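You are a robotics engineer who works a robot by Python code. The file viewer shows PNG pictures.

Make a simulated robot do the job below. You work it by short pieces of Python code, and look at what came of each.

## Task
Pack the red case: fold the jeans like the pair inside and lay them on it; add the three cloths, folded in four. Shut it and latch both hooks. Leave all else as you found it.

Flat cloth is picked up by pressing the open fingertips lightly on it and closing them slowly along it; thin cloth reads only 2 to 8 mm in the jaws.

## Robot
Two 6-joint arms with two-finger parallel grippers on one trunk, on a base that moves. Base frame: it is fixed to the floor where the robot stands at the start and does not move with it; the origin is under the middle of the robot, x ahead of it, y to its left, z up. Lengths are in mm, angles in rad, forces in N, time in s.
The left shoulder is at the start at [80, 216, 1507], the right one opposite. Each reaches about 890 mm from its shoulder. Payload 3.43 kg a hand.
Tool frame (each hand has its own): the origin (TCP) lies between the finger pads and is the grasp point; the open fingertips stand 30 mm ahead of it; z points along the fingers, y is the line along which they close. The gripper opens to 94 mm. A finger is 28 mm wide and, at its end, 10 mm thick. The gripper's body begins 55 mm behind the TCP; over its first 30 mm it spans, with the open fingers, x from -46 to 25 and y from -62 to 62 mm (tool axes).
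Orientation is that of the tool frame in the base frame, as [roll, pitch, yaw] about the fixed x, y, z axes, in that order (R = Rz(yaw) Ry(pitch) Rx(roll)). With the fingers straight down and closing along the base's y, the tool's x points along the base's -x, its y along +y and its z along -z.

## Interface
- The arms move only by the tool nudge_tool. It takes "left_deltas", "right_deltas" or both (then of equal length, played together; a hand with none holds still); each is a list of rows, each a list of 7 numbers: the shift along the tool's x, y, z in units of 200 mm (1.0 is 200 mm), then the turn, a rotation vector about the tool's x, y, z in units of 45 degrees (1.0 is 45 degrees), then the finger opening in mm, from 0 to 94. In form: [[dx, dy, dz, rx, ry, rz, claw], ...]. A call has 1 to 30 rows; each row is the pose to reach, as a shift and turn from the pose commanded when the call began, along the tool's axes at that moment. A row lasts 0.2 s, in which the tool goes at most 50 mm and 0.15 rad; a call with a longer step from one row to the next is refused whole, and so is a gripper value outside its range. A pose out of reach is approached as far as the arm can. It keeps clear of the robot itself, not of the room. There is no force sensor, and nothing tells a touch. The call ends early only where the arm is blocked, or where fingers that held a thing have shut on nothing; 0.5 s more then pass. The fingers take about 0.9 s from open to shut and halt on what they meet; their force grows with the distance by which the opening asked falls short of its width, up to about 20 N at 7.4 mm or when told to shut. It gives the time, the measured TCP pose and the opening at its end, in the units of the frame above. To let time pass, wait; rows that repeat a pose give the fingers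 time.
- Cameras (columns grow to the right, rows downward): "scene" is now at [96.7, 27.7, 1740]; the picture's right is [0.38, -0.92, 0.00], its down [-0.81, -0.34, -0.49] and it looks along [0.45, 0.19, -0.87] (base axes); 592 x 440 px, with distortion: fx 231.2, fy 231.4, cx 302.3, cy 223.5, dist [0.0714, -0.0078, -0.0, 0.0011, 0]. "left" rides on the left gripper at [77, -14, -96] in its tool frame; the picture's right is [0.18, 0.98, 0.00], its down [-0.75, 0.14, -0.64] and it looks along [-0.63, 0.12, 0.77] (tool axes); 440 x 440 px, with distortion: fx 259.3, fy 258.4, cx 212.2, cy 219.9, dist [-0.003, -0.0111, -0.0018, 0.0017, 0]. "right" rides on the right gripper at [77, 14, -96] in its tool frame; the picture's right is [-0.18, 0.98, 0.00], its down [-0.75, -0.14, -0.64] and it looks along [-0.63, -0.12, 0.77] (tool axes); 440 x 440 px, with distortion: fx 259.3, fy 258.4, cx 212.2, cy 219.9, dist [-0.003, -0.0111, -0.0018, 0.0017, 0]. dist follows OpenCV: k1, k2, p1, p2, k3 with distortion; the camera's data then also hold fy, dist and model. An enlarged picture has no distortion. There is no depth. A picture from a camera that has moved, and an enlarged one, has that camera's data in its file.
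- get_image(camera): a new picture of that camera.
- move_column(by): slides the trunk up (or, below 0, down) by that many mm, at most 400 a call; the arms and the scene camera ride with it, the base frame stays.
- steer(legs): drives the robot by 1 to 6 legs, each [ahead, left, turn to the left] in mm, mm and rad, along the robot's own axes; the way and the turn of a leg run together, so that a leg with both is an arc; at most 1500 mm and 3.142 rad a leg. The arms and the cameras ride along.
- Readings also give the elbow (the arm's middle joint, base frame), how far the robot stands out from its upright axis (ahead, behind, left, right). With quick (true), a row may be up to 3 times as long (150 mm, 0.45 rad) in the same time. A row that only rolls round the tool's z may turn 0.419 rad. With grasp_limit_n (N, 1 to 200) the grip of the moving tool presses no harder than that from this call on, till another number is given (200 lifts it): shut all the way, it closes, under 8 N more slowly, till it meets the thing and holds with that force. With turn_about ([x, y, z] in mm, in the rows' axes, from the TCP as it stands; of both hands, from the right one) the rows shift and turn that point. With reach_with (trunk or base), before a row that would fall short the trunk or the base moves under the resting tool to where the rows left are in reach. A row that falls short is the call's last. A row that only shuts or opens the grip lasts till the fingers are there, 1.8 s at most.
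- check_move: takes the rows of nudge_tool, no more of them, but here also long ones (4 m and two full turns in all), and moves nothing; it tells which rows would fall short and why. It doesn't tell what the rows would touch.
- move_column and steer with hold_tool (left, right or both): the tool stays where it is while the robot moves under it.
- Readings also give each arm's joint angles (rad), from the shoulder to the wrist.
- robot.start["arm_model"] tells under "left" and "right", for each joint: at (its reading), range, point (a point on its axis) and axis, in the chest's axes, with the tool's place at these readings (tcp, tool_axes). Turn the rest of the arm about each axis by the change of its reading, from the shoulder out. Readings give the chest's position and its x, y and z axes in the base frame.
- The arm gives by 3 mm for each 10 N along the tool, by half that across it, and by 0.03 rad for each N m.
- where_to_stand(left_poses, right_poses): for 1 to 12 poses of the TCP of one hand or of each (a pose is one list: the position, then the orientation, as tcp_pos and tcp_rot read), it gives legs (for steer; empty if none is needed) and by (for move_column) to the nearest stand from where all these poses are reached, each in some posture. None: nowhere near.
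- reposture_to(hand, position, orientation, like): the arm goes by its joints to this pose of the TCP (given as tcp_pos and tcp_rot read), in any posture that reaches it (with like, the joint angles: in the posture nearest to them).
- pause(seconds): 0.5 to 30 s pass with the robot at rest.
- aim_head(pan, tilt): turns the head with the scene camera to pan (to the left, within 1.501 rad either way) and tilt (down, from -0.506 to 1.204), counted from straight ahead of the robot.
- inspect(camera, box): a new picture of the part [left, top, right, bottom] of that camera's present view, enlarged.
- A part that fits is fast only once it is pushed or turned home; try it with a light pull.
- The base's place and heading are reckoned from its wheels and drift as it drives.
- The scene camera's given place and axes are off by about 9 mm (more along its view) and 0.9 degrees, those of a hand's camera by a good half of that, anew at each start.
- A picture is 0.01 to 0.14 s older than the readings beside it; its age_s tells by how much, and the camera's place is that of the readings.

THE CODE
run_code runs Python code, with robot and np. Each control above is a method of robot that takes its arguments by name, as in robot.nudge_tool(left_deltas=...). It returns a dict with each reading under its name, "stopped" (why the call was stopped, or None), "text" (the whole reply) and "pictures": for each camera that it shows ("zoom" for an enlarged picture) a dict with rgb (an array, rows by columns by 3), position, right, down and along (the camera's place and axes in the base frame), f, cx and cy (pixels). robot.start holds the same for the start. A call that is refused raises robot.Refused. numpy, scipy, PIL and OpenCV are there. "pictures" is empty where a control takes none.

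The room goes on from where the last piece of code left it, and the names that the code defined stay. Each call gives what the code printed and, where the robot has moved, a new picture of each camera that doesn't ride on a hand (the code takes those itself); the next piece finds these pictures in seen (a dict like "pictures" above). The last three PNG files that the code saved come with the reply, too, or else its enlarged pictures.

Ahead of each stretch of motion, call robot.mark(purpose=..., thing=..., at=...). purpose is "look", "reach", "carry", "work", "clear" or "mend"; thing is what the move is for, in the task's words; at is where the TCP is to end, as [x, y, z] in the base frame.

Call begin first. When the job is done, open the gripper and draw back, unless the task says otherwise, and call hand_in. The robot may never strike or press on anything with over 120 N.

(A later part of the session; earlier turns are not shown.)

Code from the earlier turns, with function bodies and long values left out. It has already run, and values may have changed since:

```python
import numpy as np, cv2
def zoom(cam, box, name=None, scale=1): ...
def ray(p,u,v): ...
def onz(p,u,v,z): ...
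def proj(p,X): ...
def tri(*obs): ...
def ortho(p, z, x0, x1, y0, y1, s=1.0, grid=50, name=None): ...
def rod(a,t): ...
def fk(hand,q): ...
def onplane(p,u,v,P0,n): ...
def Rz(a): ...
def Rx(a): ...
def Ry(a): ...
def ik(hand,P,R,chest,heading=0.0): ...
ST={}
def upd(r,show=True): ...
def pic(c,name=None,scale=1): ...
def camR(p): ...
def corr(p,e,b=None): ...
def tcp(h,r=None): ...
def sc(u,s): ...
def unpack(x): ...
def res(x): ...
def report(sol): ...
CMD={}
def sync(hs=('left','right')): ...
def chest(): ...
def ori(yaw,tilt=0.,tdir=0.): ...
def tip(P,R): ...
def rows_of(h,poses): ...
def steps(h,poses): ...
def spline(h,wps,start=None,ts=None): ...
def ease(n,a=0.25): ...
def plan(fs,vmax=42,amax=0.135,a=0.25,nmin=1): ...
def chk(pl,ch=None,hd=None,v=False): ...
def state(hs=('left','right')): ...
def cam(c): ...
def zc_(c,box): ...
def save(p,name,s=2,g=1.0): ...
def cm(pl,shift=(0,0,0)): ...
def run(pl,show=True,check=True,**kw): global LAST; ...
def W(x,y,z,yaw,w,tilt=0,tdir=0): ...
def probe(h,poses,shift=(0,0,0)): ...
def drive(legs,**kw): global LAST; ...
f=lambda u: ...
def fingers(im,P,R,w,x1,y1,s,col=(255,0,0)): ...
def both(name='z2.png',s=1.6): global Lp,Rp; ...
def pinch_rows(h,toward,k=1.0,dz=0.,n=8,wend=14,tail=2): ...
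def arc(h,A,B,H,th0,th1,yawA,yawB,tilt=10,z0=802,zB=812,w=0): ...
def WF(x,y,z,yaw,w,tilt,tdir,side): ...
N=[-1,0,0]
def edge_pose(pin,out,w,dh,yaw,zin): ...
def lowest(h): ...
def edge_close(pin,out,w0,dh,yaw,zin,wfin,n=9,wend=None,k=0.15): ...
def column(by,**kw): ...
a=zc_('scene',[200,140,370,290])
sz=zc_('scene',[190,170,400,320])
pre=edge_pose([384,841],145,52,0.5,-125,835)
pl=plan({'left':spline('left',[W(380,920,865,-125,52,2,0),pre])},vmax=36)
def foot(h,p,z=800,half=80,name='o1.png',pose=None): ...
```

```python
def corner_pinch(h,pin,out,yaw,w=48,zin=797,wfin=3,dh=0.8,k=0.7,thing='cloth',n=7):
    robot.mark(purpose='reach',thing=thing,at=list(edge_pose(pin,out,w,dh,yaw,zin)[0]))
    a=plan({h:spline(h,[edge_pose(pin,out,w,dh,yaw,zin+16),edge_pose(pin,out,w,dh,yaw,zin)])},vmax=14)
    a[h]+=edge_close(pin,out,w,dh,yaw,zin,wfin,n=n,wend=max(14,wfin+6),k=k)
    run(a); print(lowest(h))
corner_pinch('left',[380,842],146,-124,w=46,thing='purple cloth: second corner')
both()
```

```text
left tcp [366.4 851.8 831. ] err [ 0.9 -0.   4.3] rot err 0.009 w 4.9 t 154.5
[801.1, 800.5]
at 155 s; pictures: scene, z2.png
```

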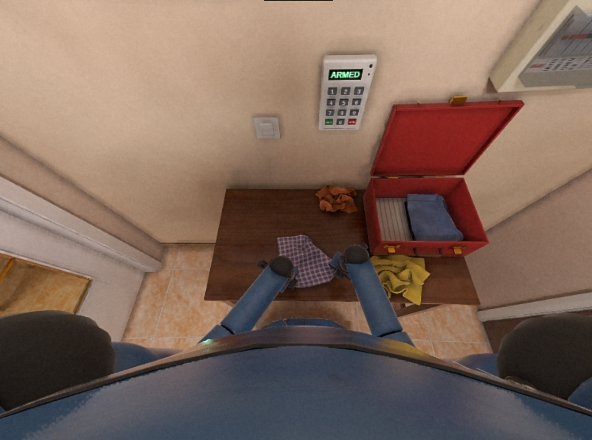

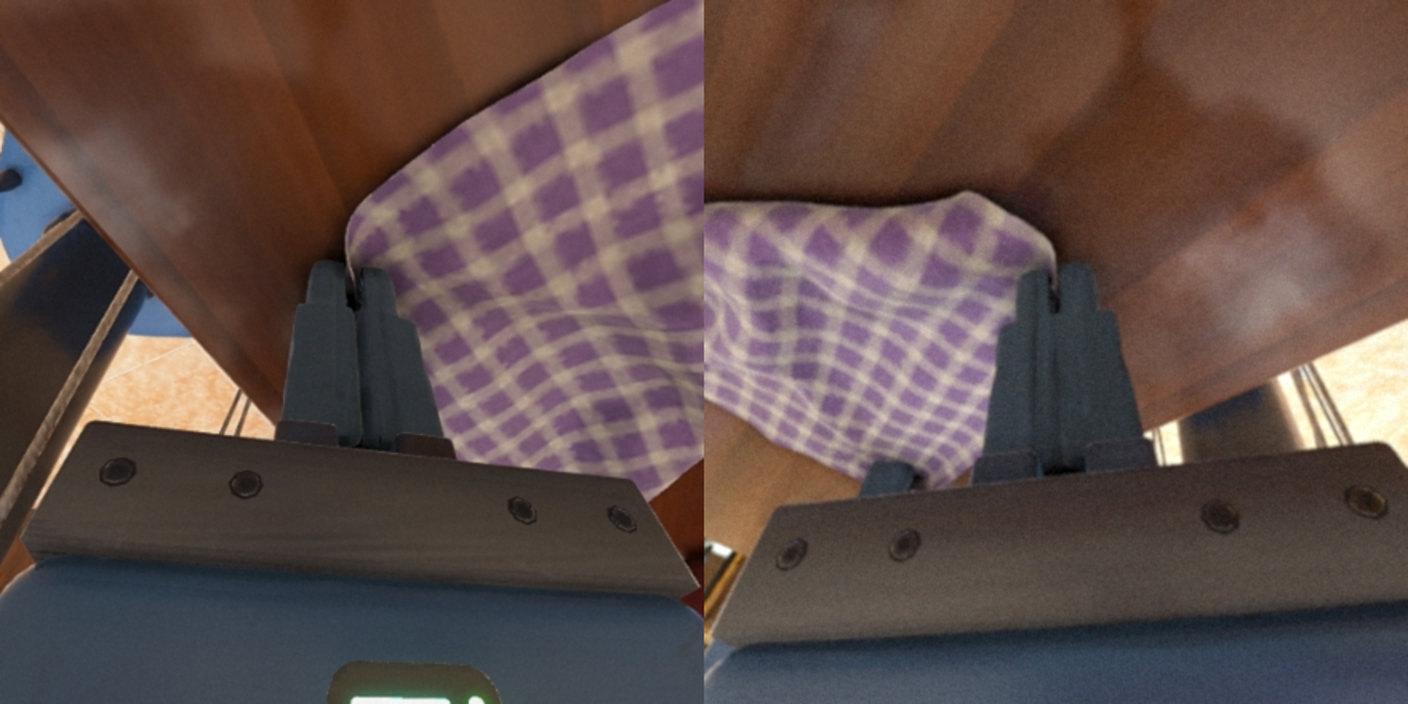

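```python
def pair(x,y,z,d,yawo=20,tilt=0,w=0,rot=2.5,tdir=0):
    c,s=np.cos(np.radians(rot)),np.sin(np.radians(rot))
    return {'left':W(x-s*d/2,y+c*d/2,z,-90-yawo+rot,w,tilt,rot+tdir),'right':W(x+s*d/2,y-c*d/2,z,90+yawo+rot,w,tilt,rot+tdir)}
def pairplan(ws,**kw):
    ts=kw.pop('ts',None)
    if ts is None:
        mid=[(CMD['left'][0]+CMD['right'][0])/2]+[(w['left'][0]+w['right'][0])/2 for w in ws]
        d=np.cumsum(np.linalg.norm(np.diff(mid,axis=0),axis=1)+1e-3); ts=d/d[-1]
    return plan({h:spline(h,[w[h] for w in ws],ts=ts) for h in('left','right')},**kw)
robot.mark(purpose='work',thing='purple cloth: spread it out',at=[590,800,1090])
pl=pairplan([pair(440,770,920,192,35,8,rot=8),pair(530,790,1020,194,22,15),pair(600,800,1060,196,15,15)],vmax=34); chk(pl); run(pl); both()
a=zc_('scene',[220,150,380,290]); save(a,'z1.png',2,0.8)
```

```text
left n 14 min margin 0.17 at 12 max dq 0.09 min elbow z 1137 q end [-0.27, 0.26, 0.0, 1.83, -0.07, -1.84, -1.58]
right n 14 min margin 0.17 at 12 max dq 0.09 min elbow z 1137 q end [-0.29, 0.27, 0.0, 1.82, -0.07, -1.83, -1.58]
left tcp [ 587.5  898.5 1088.8] err [-0.5  0.9 -0.2] rot err 0.003 w 1.9 t 158.3
right tcp [ 596.2  702.4 1088.9] err [-0.3  0.6 -0.1] rot err 0.003 w 1.9 t 158.3
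at 159 s; pictures: scene, z2.png, z1.png
```

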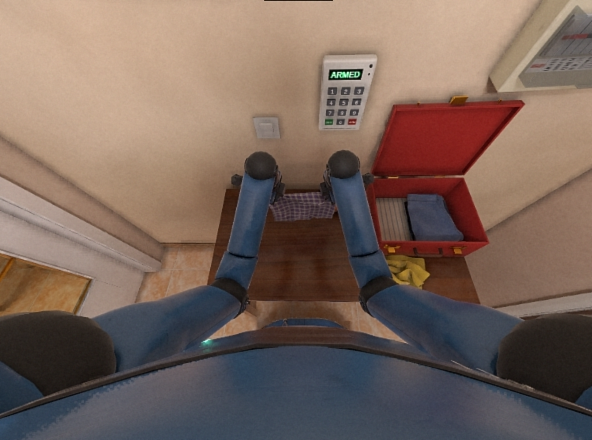

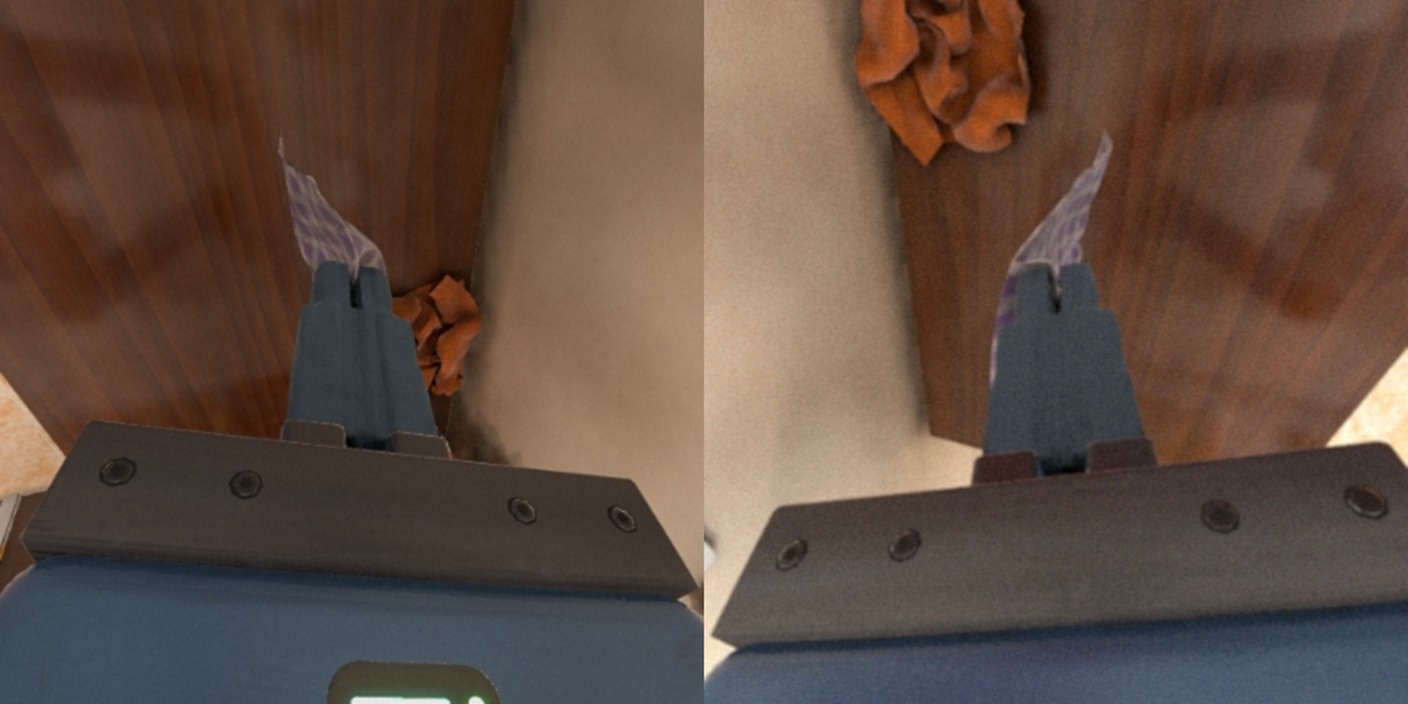

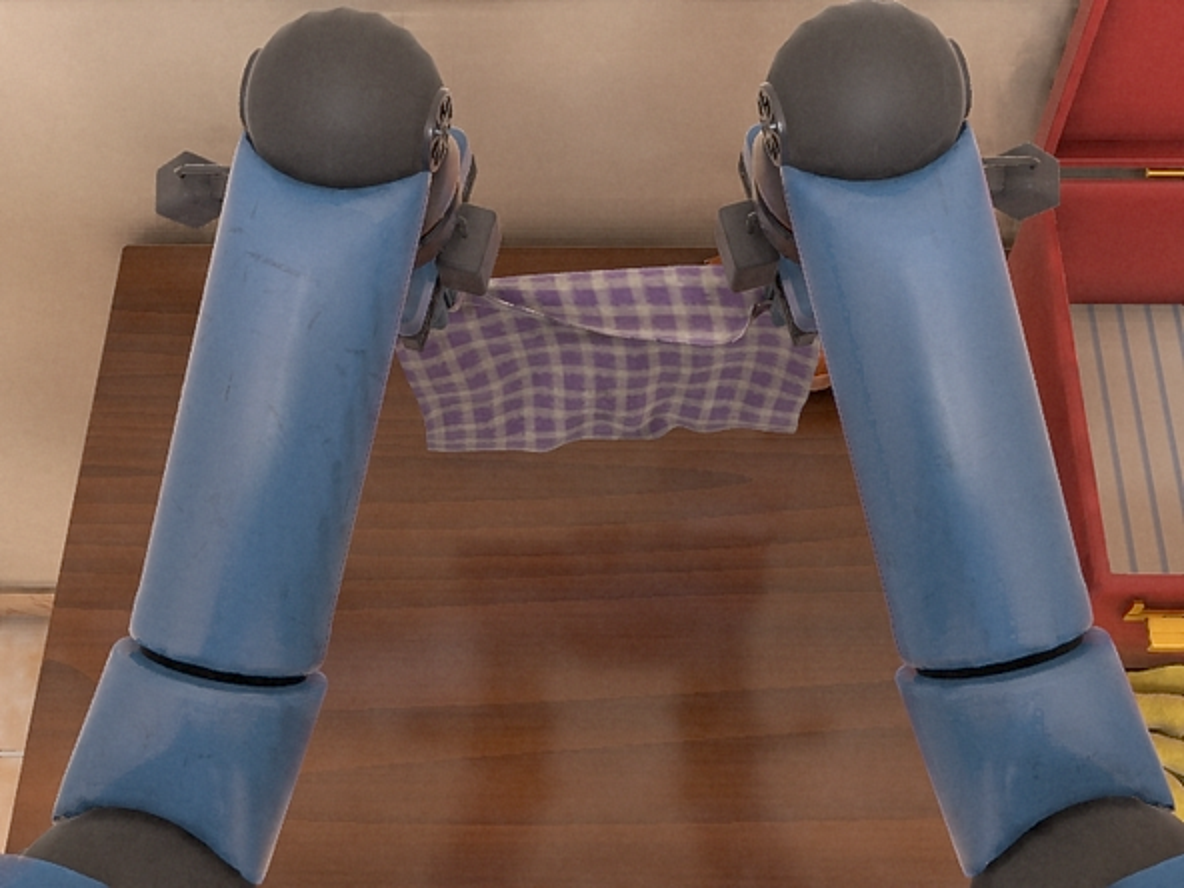

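```python
BLc=tri((a,sc(428,2),sc(450,2)),(Lp,sc(281,1.6),sc(140,1.6))); BRc=tri((a,sc(796,2),sc(432,2)),(Rp,sc(1105-704,1.6),sc(131,1.6)))
print(BLc,BRc,np.linalg.norm(BLc[0]-BRc[0]))
```

```text
(array([603.9, 916.2, 880.4]), [2.0, 2.0]) (array([617.2, 682.7, 895.2]), [1.5, 1.5]) 234.3462822406193
at 159 s; pictures: none, as the robot has not moved
```

```python
robot.mark(purpose='work',thing='purple cloth: lay it flat',at=[455,795,865])
pl=pairplan([pair(622,801,1005,196,15,13),pair(600,800,955,196,15,11),pair(530,797,885,196,18,10),pair(455,794,832,196,20,10)],vmax=26); chk(pl); run(pl); both()
sz=zc_('scene',[220,170,390,310]); ortho(sz,800,380,700,600,1000,2.6,grid=20,name='o1.png');
```

```text
left n 15 min margin 0.19 at 0 max dq 0.07 min elbow z 1137 q end [-0.38, -0.12, 0.0, 1.58, -0.07, -1.29, -1.51]
right n 15 min margin 0.19 at 0 max dq 0.07 min elbow z 1137 q end [-0.41, -0.11, 0.0, 1.56, -0.07, -1.29, -1.51]
left tcp [444.9 892.6 861.4] err [-0.6  0.9 -0.1] rot err 0.007 w 1.9 t 162.1
right tcp [453.3 695.8 862.2] err [-0.8 -0.1  0.7] rot err 0.005 w 1.9 t 162.1
at 162 s; pictures: scene, z2.png, o1.png
```

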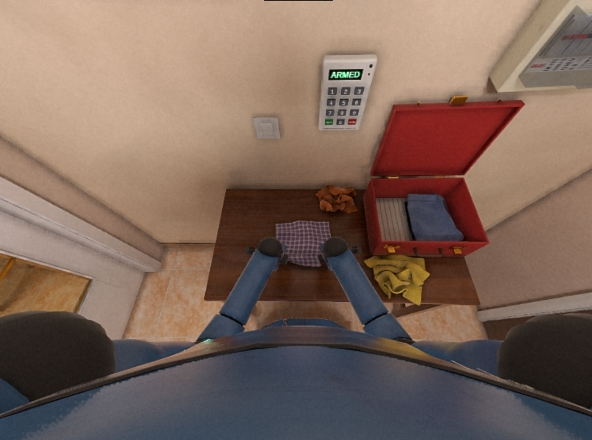

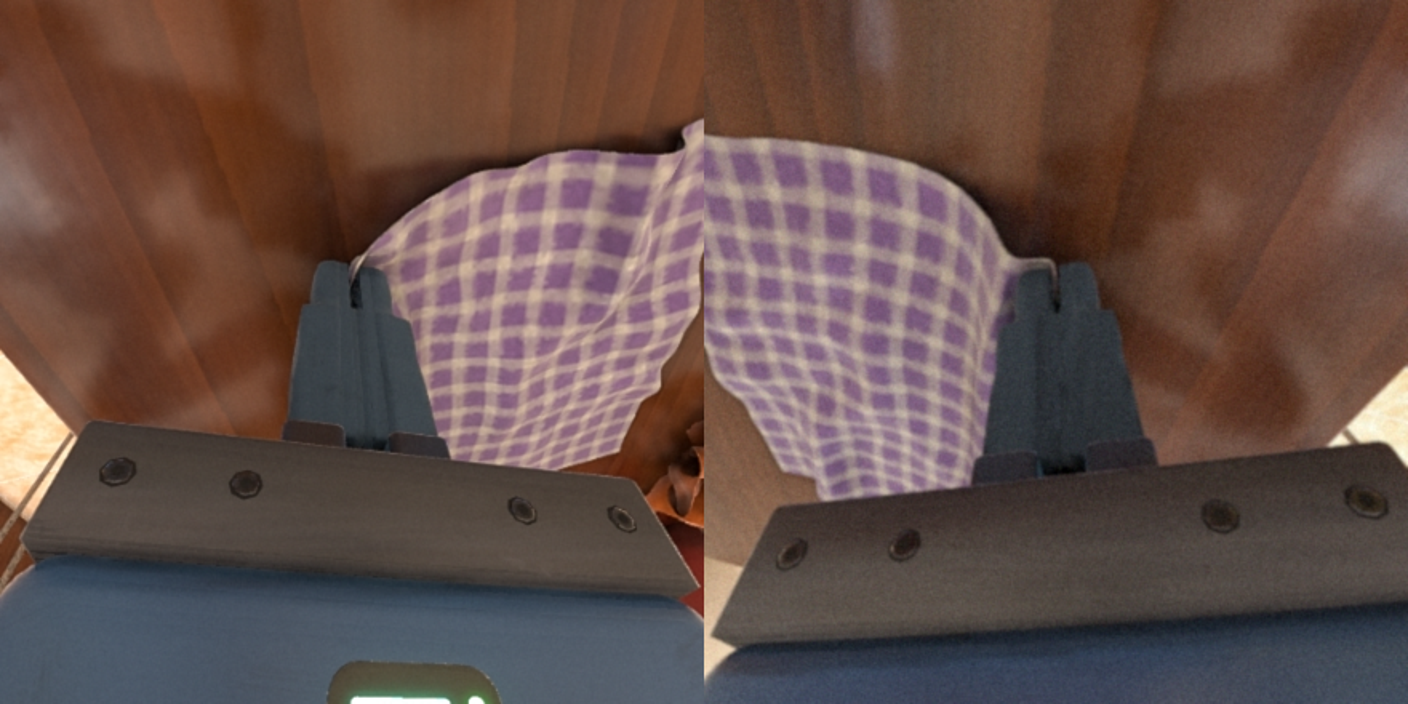

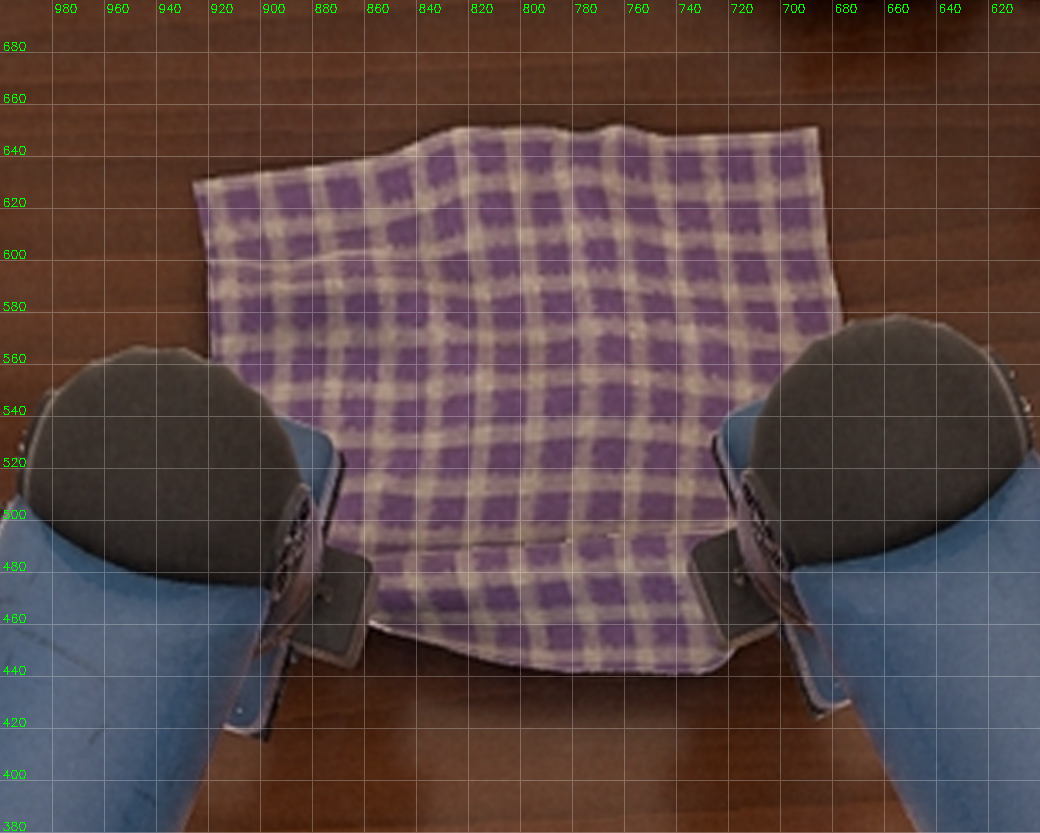

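```python
robot.mark(purpose='work',thing='purple cloth: fold in half',at=[596,806,842])
pl=pairplan([pair(480,796,858,196,12,8,rot=4),pair(525,800,866,196,0,6,rot=5),pair(572,804,845,196,-12,3,rot=5),pair(596,806,813,197,-18,0,rot=5)],vmax=22); chk(pl); run(pl); both()
sz=zc_('scene',[220,170,390,310]); ortho(sz,802,380,700,600,1000,2.6,grid=20,name='o1.png');
```

```text
left n 11 min margin 0.56 at 4 max dq 0.15 min elbow z 1137 q end [-0.23, 0.43, 0.0, 0.81, -0.0, -1.24, -0.98]
right n 11 min margin 0.57 at 4 max dq 0.17 min elbow z 1137 q end [-0.27, 0.5, 0.0, 0.69, 0.0, -1.19, -1.04]
left tcp [587.4 905.5 842. ] err [-0.   1.4 -1. ] rot err 0.004 w 1.9 t 165.5
right tcp [604.  708.4 843.2] err [-0.6  0.5  0.2] rot err 0.004 w 1.9 t 165.5
at 165 s; pictures: scene, z2.png, o1.png
```

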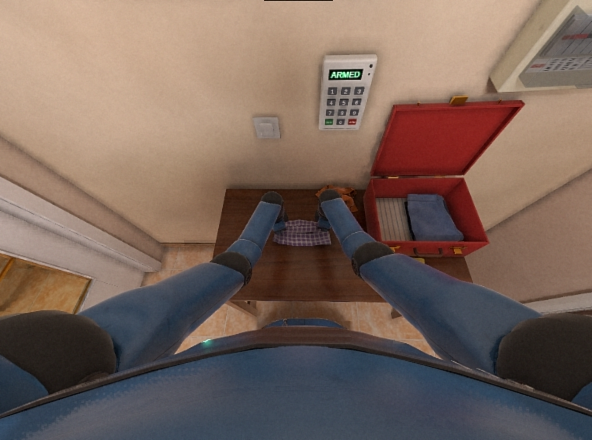

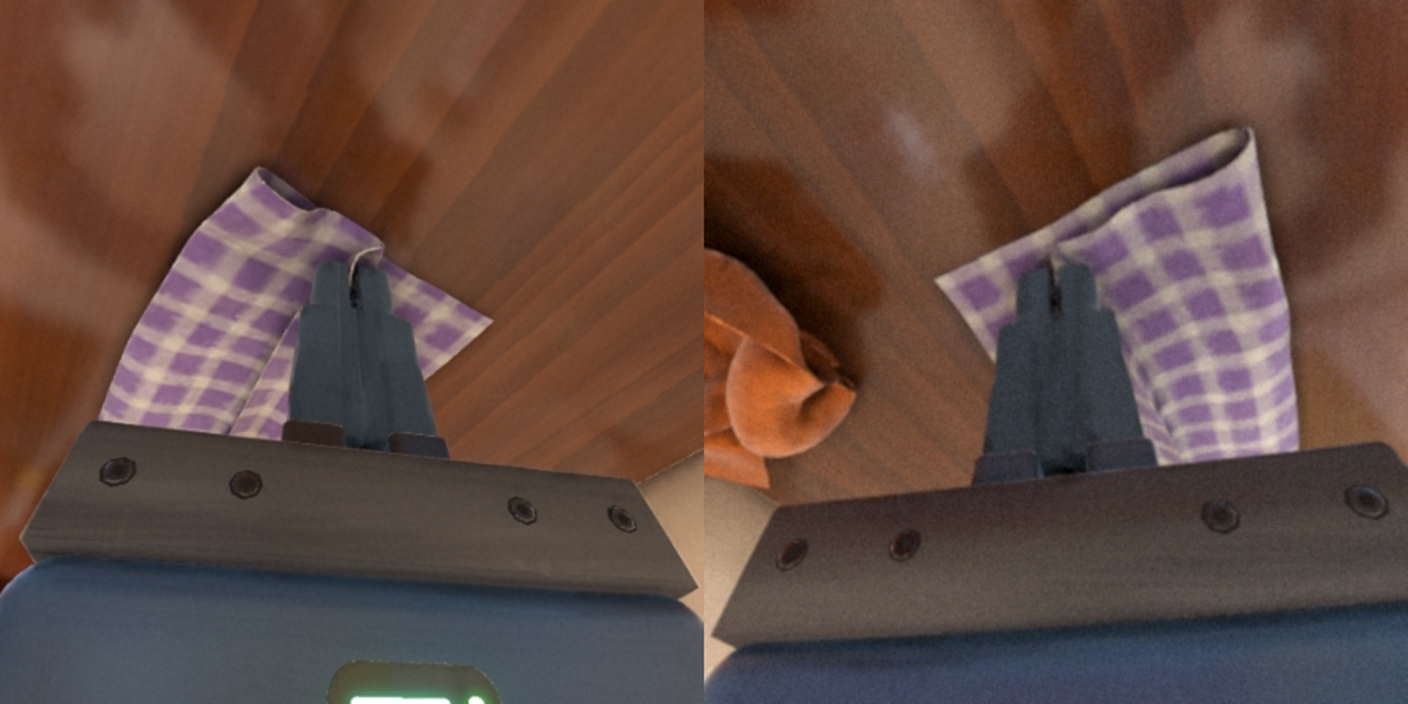

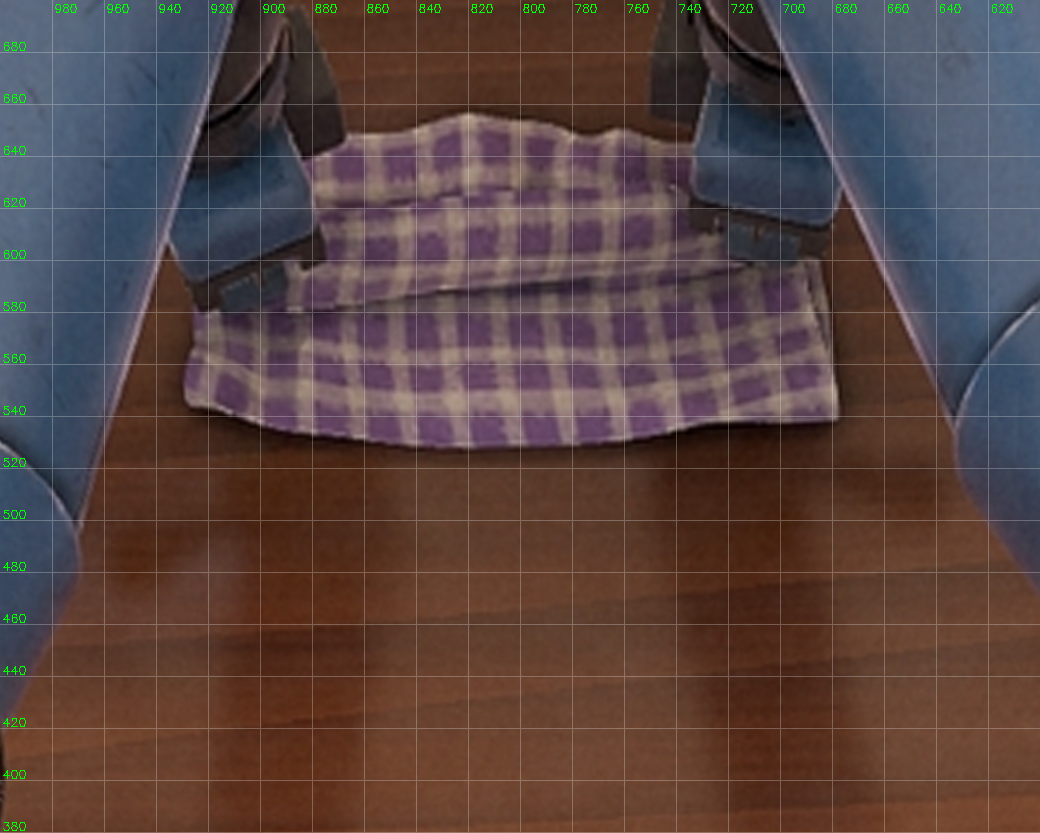

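```python
save(np.hstack([foot('left',Lp,802,name=None),foot('right',Rp,802,name=None)]),'o1.png',1)
```

```text
at 165 s; pictures: o1.png
```

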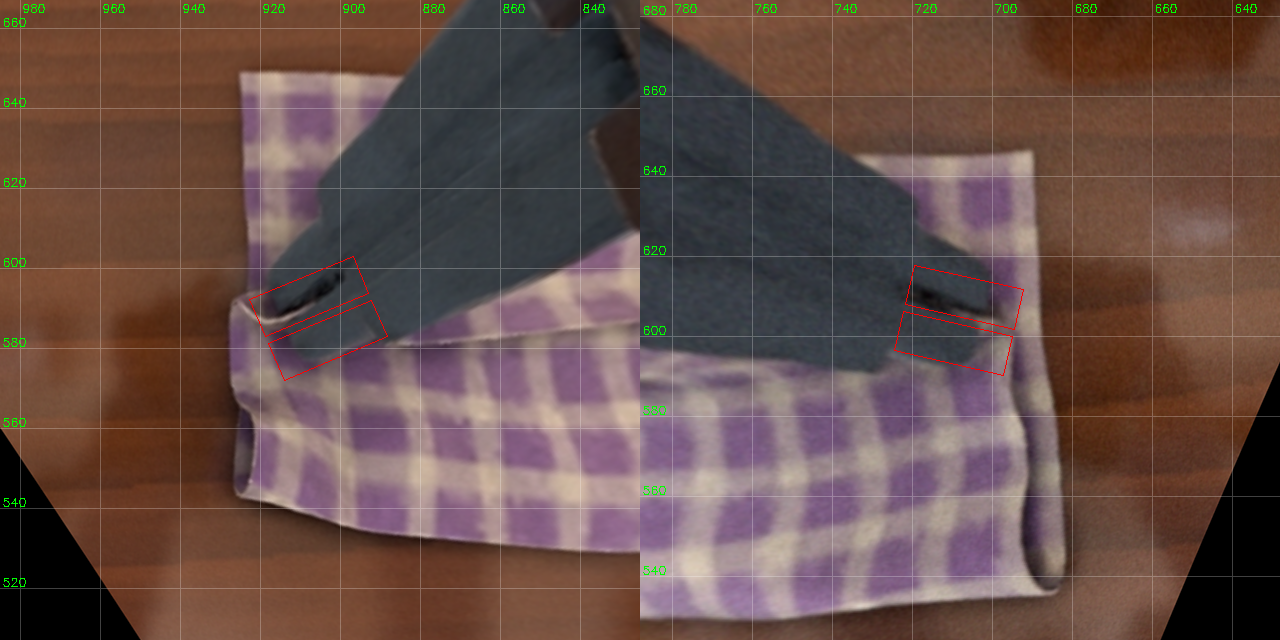

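```python
robot.mark(purpose='work',thing='purple cloth: brush the edge flat',at=[670,806,845])
pl=pairplan([pair(585,805,815,197,-12,0,rot=4)],nmin=2)
for h in pl:
    P,R,_=pl[h][-1]; pl[h]+=[(P,R,20.),(P,R,36.)]
st={h:pl[h][-1] for h in pl}
b=plan({'left':spline('left',[WF(556,899,809,-78,48,10,8,N),WF(590,902,807,-80,50,20,8,N),WF(655,908,806,-82,50,24,8,N)],start=st['left']),
        'right':spline('right',[WF(570,708,809,84,48,10,-4,N),WF(600,707,807,86,50,20,-4,N),WF(652,705,806,86,36,24,-4,N)],start=st['right'])},vmax=15)
for h in pl: pl[h]+=b[h]
chk(pl); run(pl); both()
sz=zc_('scene',[220,170,390,310]); ortho(sz,802,380,700,600,1000,2.6,grid=20,name='o1.png');
```

```text
left n 18 min margin 0.67 at 17 max dq 0.08 min elbow z 1158 q end [-0.24, 0.45, 0.0, 0.71, -0.2, -0.77, -1.11]
right n 18 min margin 0.72 at 0 max dq 0.07 min elbow z 1163 q end [-0.29, 0.41, 0.0, 0.77, -0.22, -0.8, -1.05]
left tcp [665.9 909.9 843.4] err [ 0.4  0.4 -0.2] rot err 0.004 w 47.9 t 169.9
right tcp [656.1 704.5 841.5] err [-0.1 -0.2  0.8] rot err 0.0 w 37.2 t 169.9
at 170 s; pictures: scene, z2.png, o1.png
```

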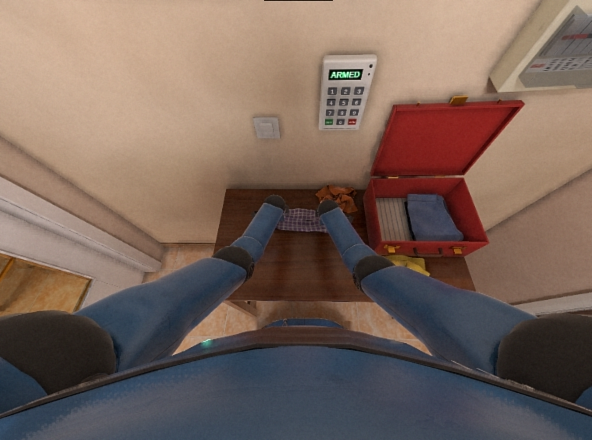

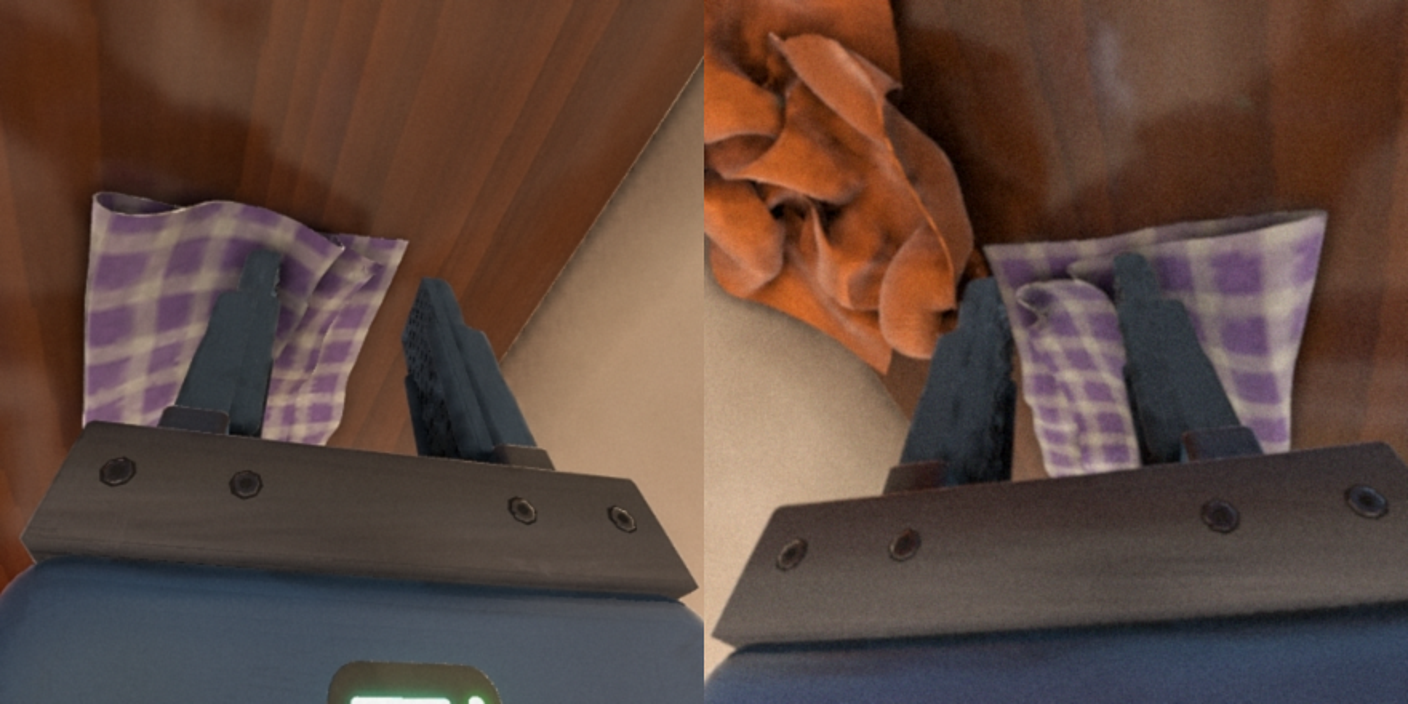

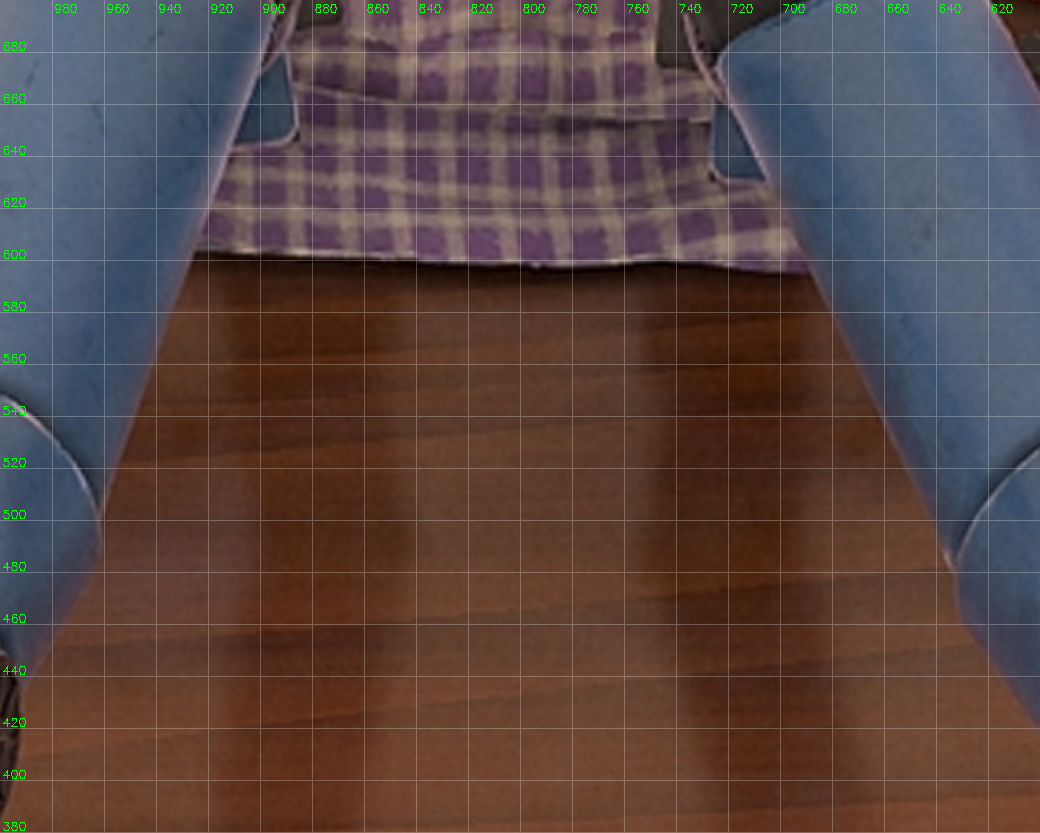

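```python
robot.mark(purpose='mend',thing='purple cloth: slide it back',at=[540,810,845])
pl=plan({'left':spline('left',[WF(535,922,806,-82,50,24,8,N)]),'right':spline('right',[WF(536,719,806,86,50,24,-4,N)])},vmax=24); chk(pl); run(pl); print(lowest('left'),lowest('right'))
a=zc_('left',[30,80,300,350]); b=zc_('right',[140,80,410,350]); save(np.hstack([a['rgb'],b['rgb']]),'z2.png',1.6,0.8)
sz=zc_('scene',[240,190,370,290]); ortho(sz,803,420,660,660,980,3.3,grid=20,name='o1.png');
```

```text
left n 7 min margin 0.74 at 0 max dq 0.13 min elbow z 1141 q end [-0.27, 0.03, 0.0, 1.31, -0.18, -0.95, -1.12]
right n 7 min margin 0.79 at 0 max dq 0.11 min elbow z 1143 q end [-0.43, 0.07, 0.0, 1.26, -0.25, -0.98, -0.93]
left tcp [545.8 924.6 843.9] err [0.3 1.1 0.3] rot err 0.007 w 50.5 t 171.6
right tcp [545.5 718.2 844.4] err [-1.1 -0.1  0.8] rot err 0.002 w 49.0 t 171.6
[827.0, 802.0] [803.0, 826.9]
at 172 s; pictures: scene, z2.png, o1.png
```

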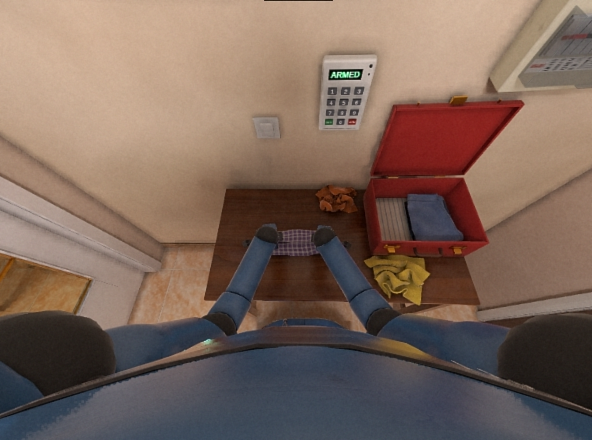

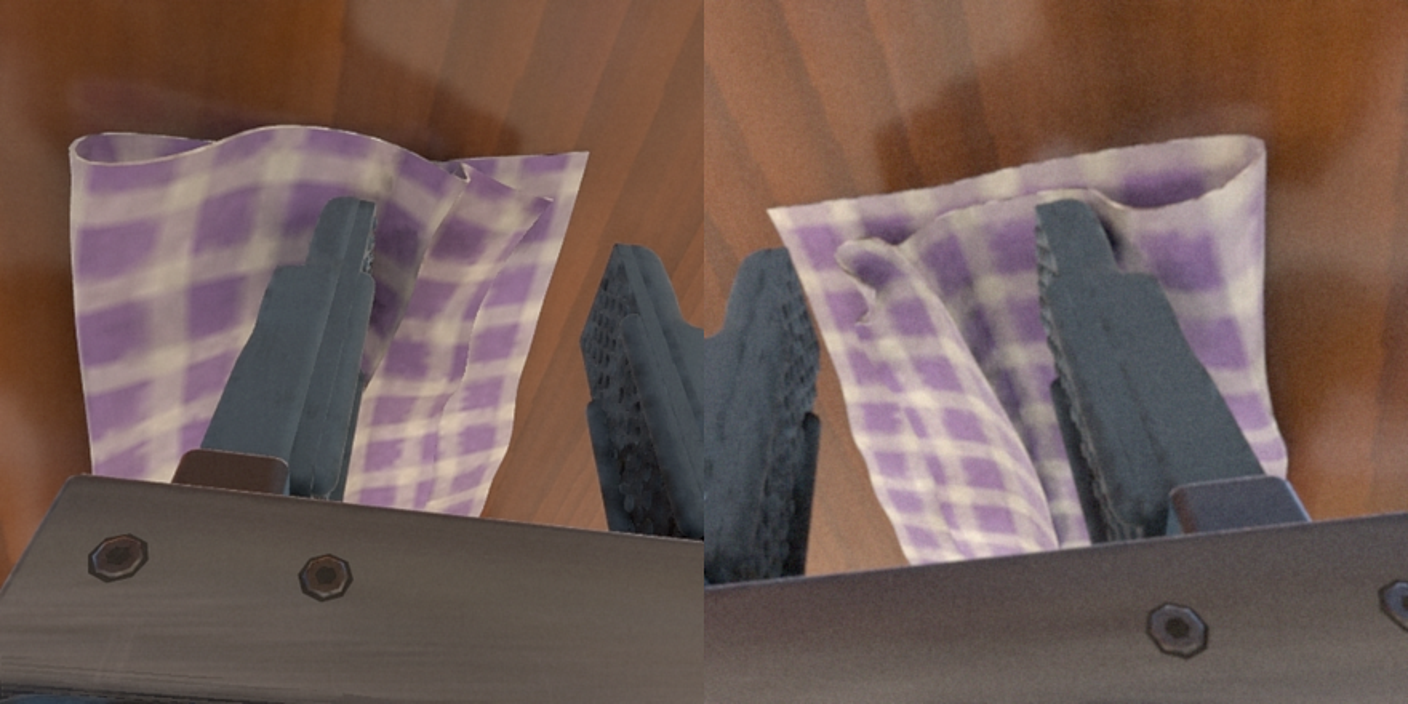

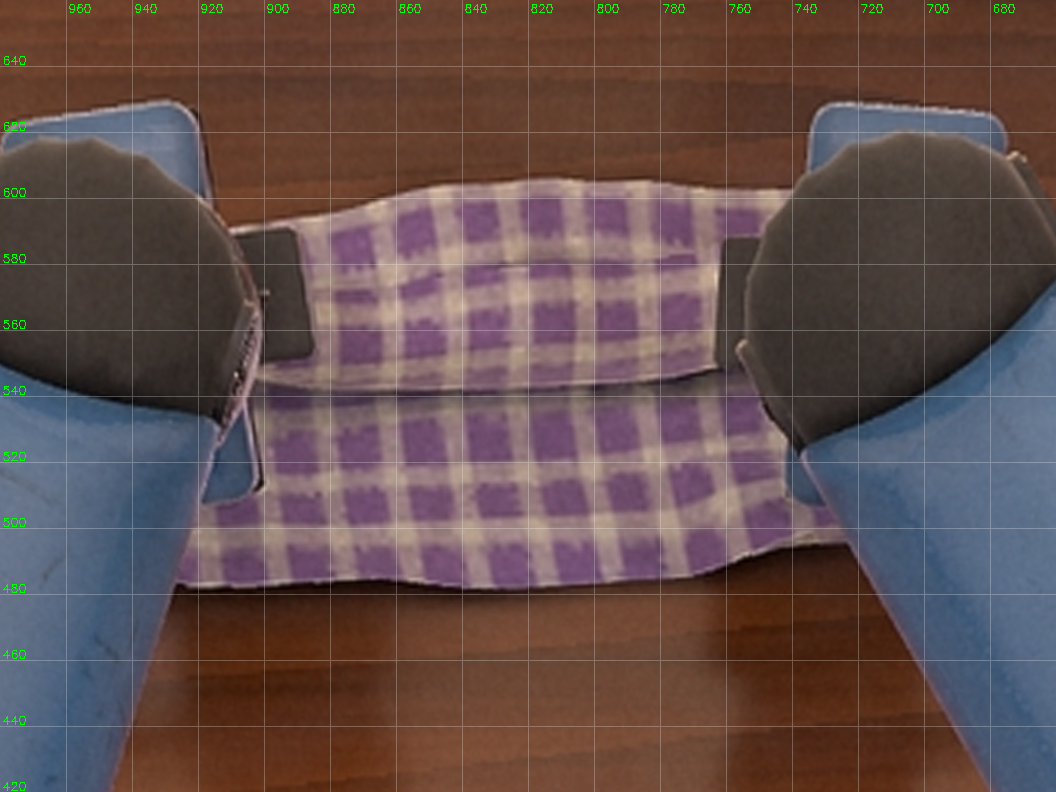

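```python
robot.mark(purpose='mend',thing='purple cloth: smooth the turned edge',at=[560,820,832])
pinL=[513,897]; pinR=[519,745]
def spread(pin,out,yaw,zin,dh,w0=14,w1=90,n=10): return [edge_pose(pin,out,w0+(w1-w0)*i/n,dh,yaw,zin) for i in range(1,n+1)]
pl=plan({'left':spline('left',[WF(530,918,818,-84,40,18,5,N),edge_pose(pinL,3,14,-1.5,-87,818),edge_pose(pinL,3,14,-1.5,-87,801)],ts=[0.3,0.72,1]),
         'right':spline('right',[WF(532,724,818,88,40,18,0,N),edge_pose(pinR,1,14,-1.5,91,818),edge_pose(pinR,1,14,-1.5,91,801)],ts=[0.3,0.72,1])},vmax=14)
run(pl); print(lowest('left'),lowest('right'))
run({'left':spread(pinL,3,-87,801,-1.5),'right':spread(pinR,1,91,801,-1.5)}); print(lowest('left'),lowest('right'))
a=zc_('left',[30,80,330,380]); b=zc_('right',[110,80,410,380]); save(np.hstack([a['rgb'],b['rgb']]),'z2.png',1.6,0.8)
sz=zc_('scene',[240,190,370,290]); ortho(sz,803,420,660,660,980,3.3,grid=20,name='o1.png');
```

```text
left tcp [518.4 897.6 832.5] err [0.3 0.3 1.1] rot err 0.003 w 13.7 t 173.6
right tcp [523.3 745.4 832.7] err [-0.8  0.3  1.3] rot err 0.007 w 14.4 t 173.6
[803.0, 801.5] [801.6, 803.3]
left tcp [557.9 900.  831.9] err [0.4 0.7 0.2] rot err 0.009 w 90.4 t 176.1
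right tcp [562.7 746.1 832.5] err [-0.8  0.3  0.8] rot err 0.004 w 90.4 t 176.1
[802.2, 801.5] [801.6, 803.2]
at 176 s; pictures: scene, z2.png, o1.png
```

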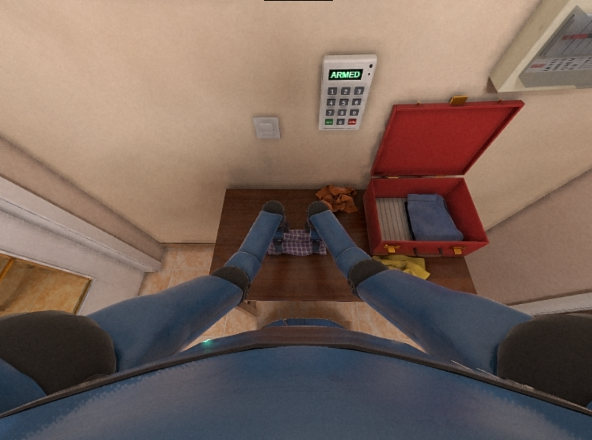

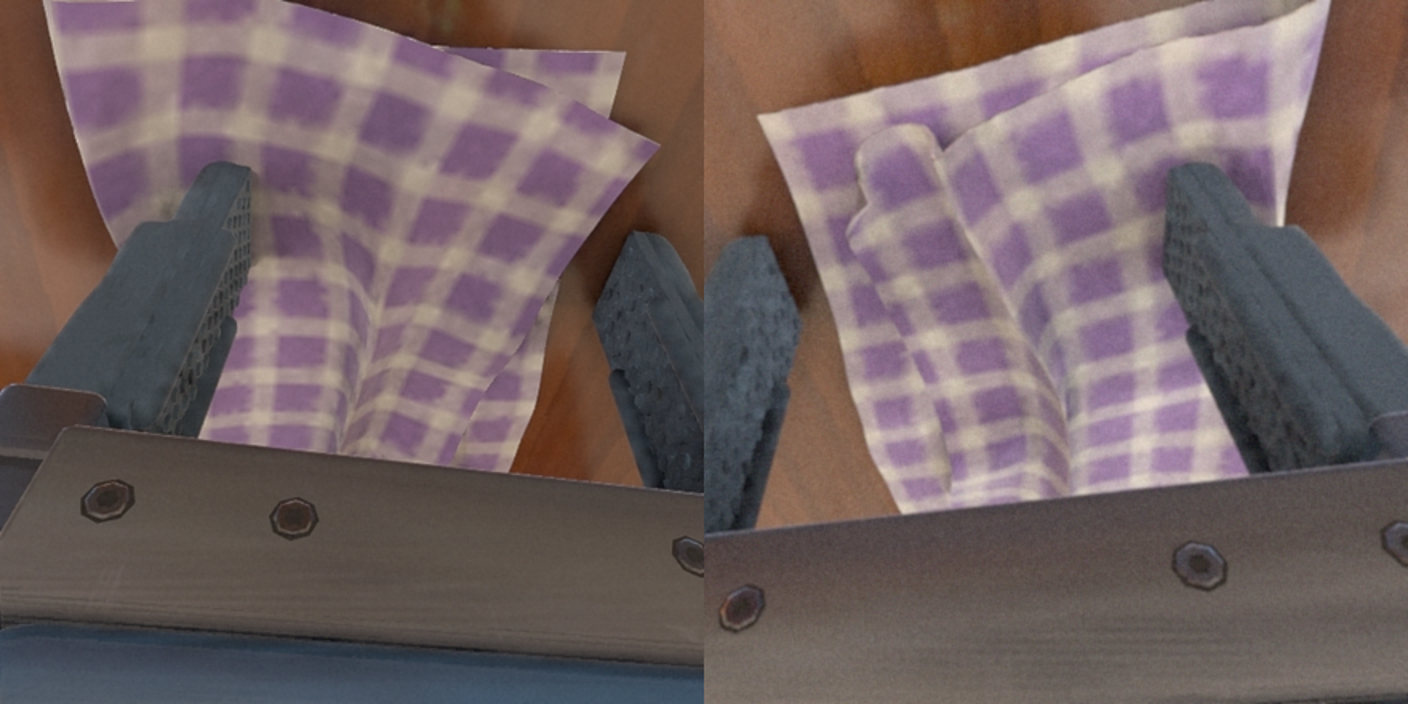

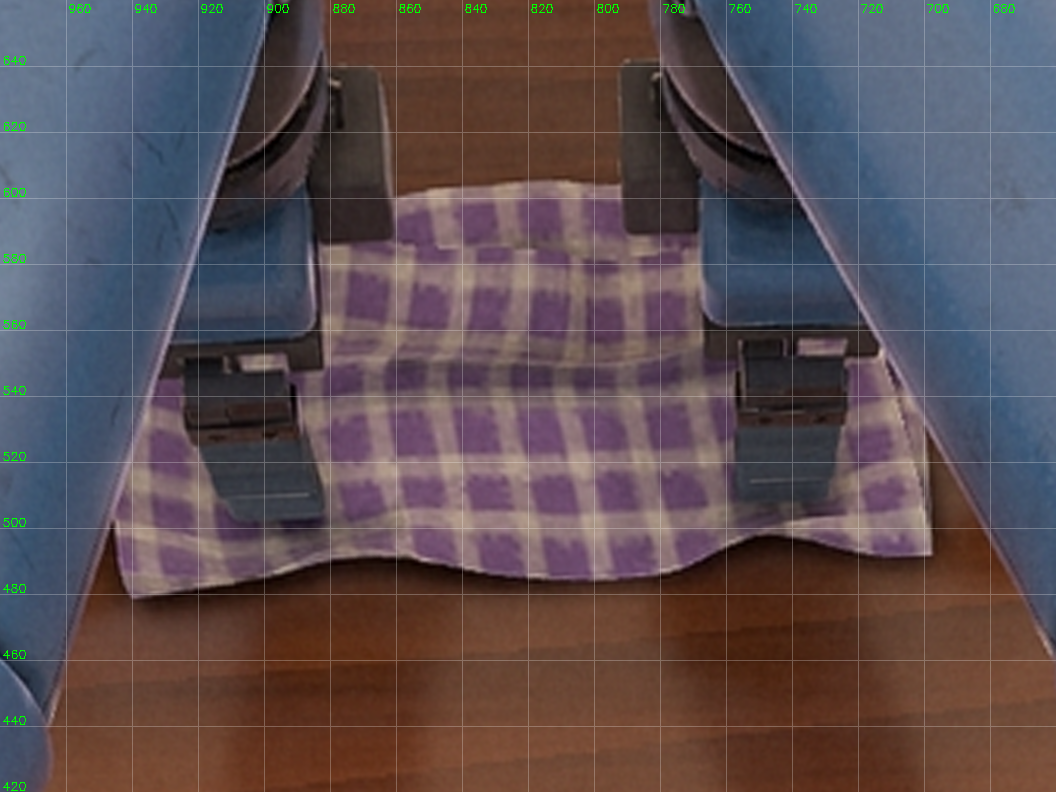

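```python
b=zc_('right',[150,110,270,230]); save(b,'z2.png',2,0.9)
b=zc_('right',[190,190,310,310]); save(b,'z3.png',2,0.9)
a=zc_('scene',[280,222,330,262]); save(a,'z1.png',1.6,0.8)
```

```text
at 176 s; pictures: z2.png, z3.png, z1.png
```

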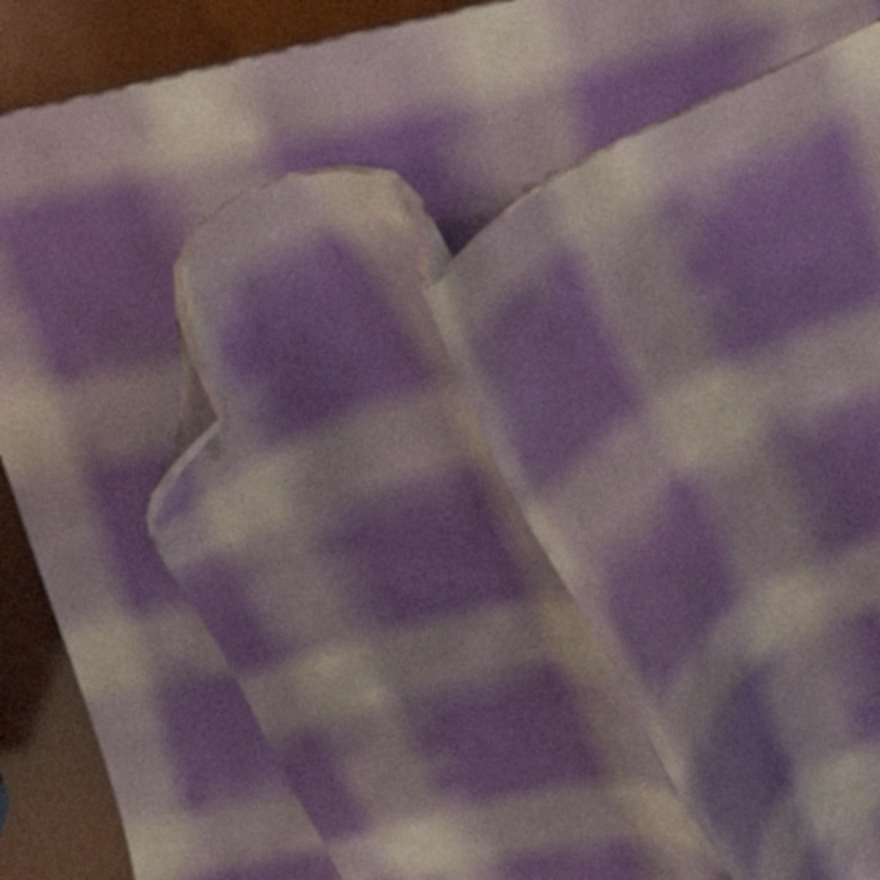

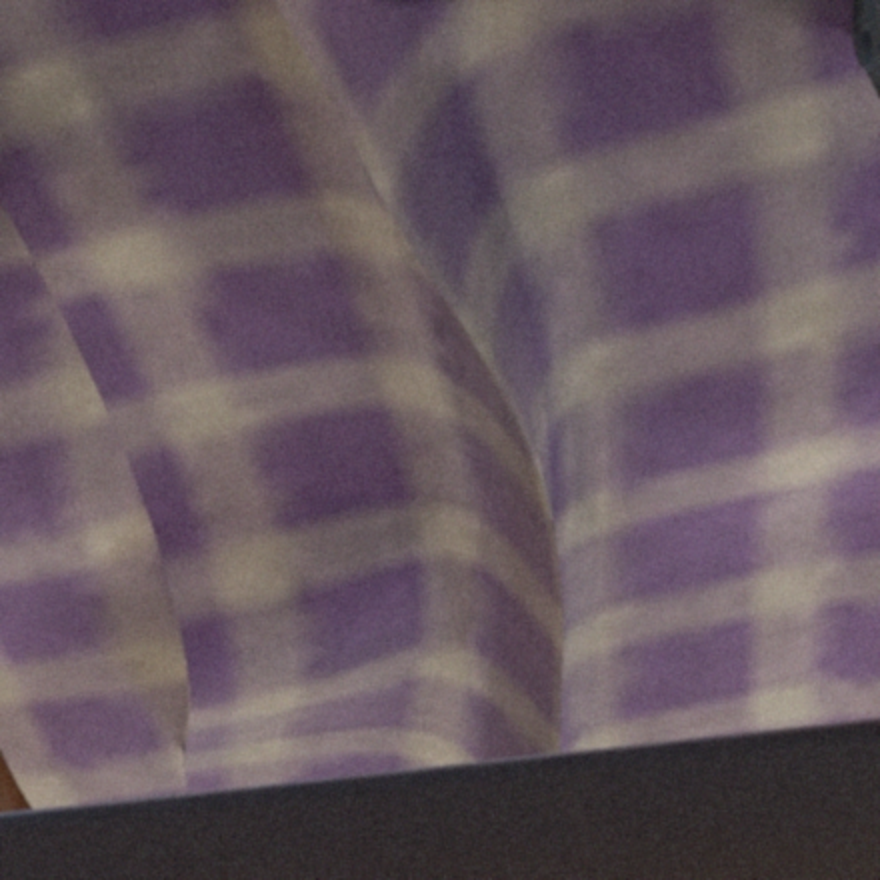

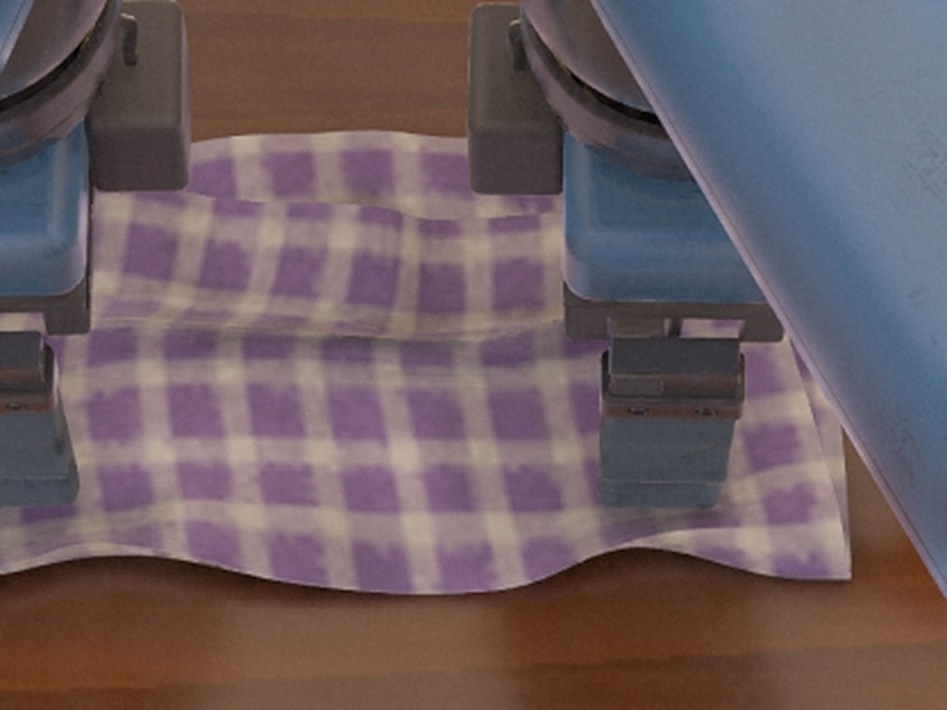

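```python
Lp=cam('left'); Rp=cam('right')
A=ortho(Lp,802,460,640,840,980,3.5,grid=20); B=ortho(Rp,802,460,640,660,800,3.5,grid=20); save(np.hstack([A,B]),'o1.png',1)
```

```text
at 176 s; pictures: o1.png
```

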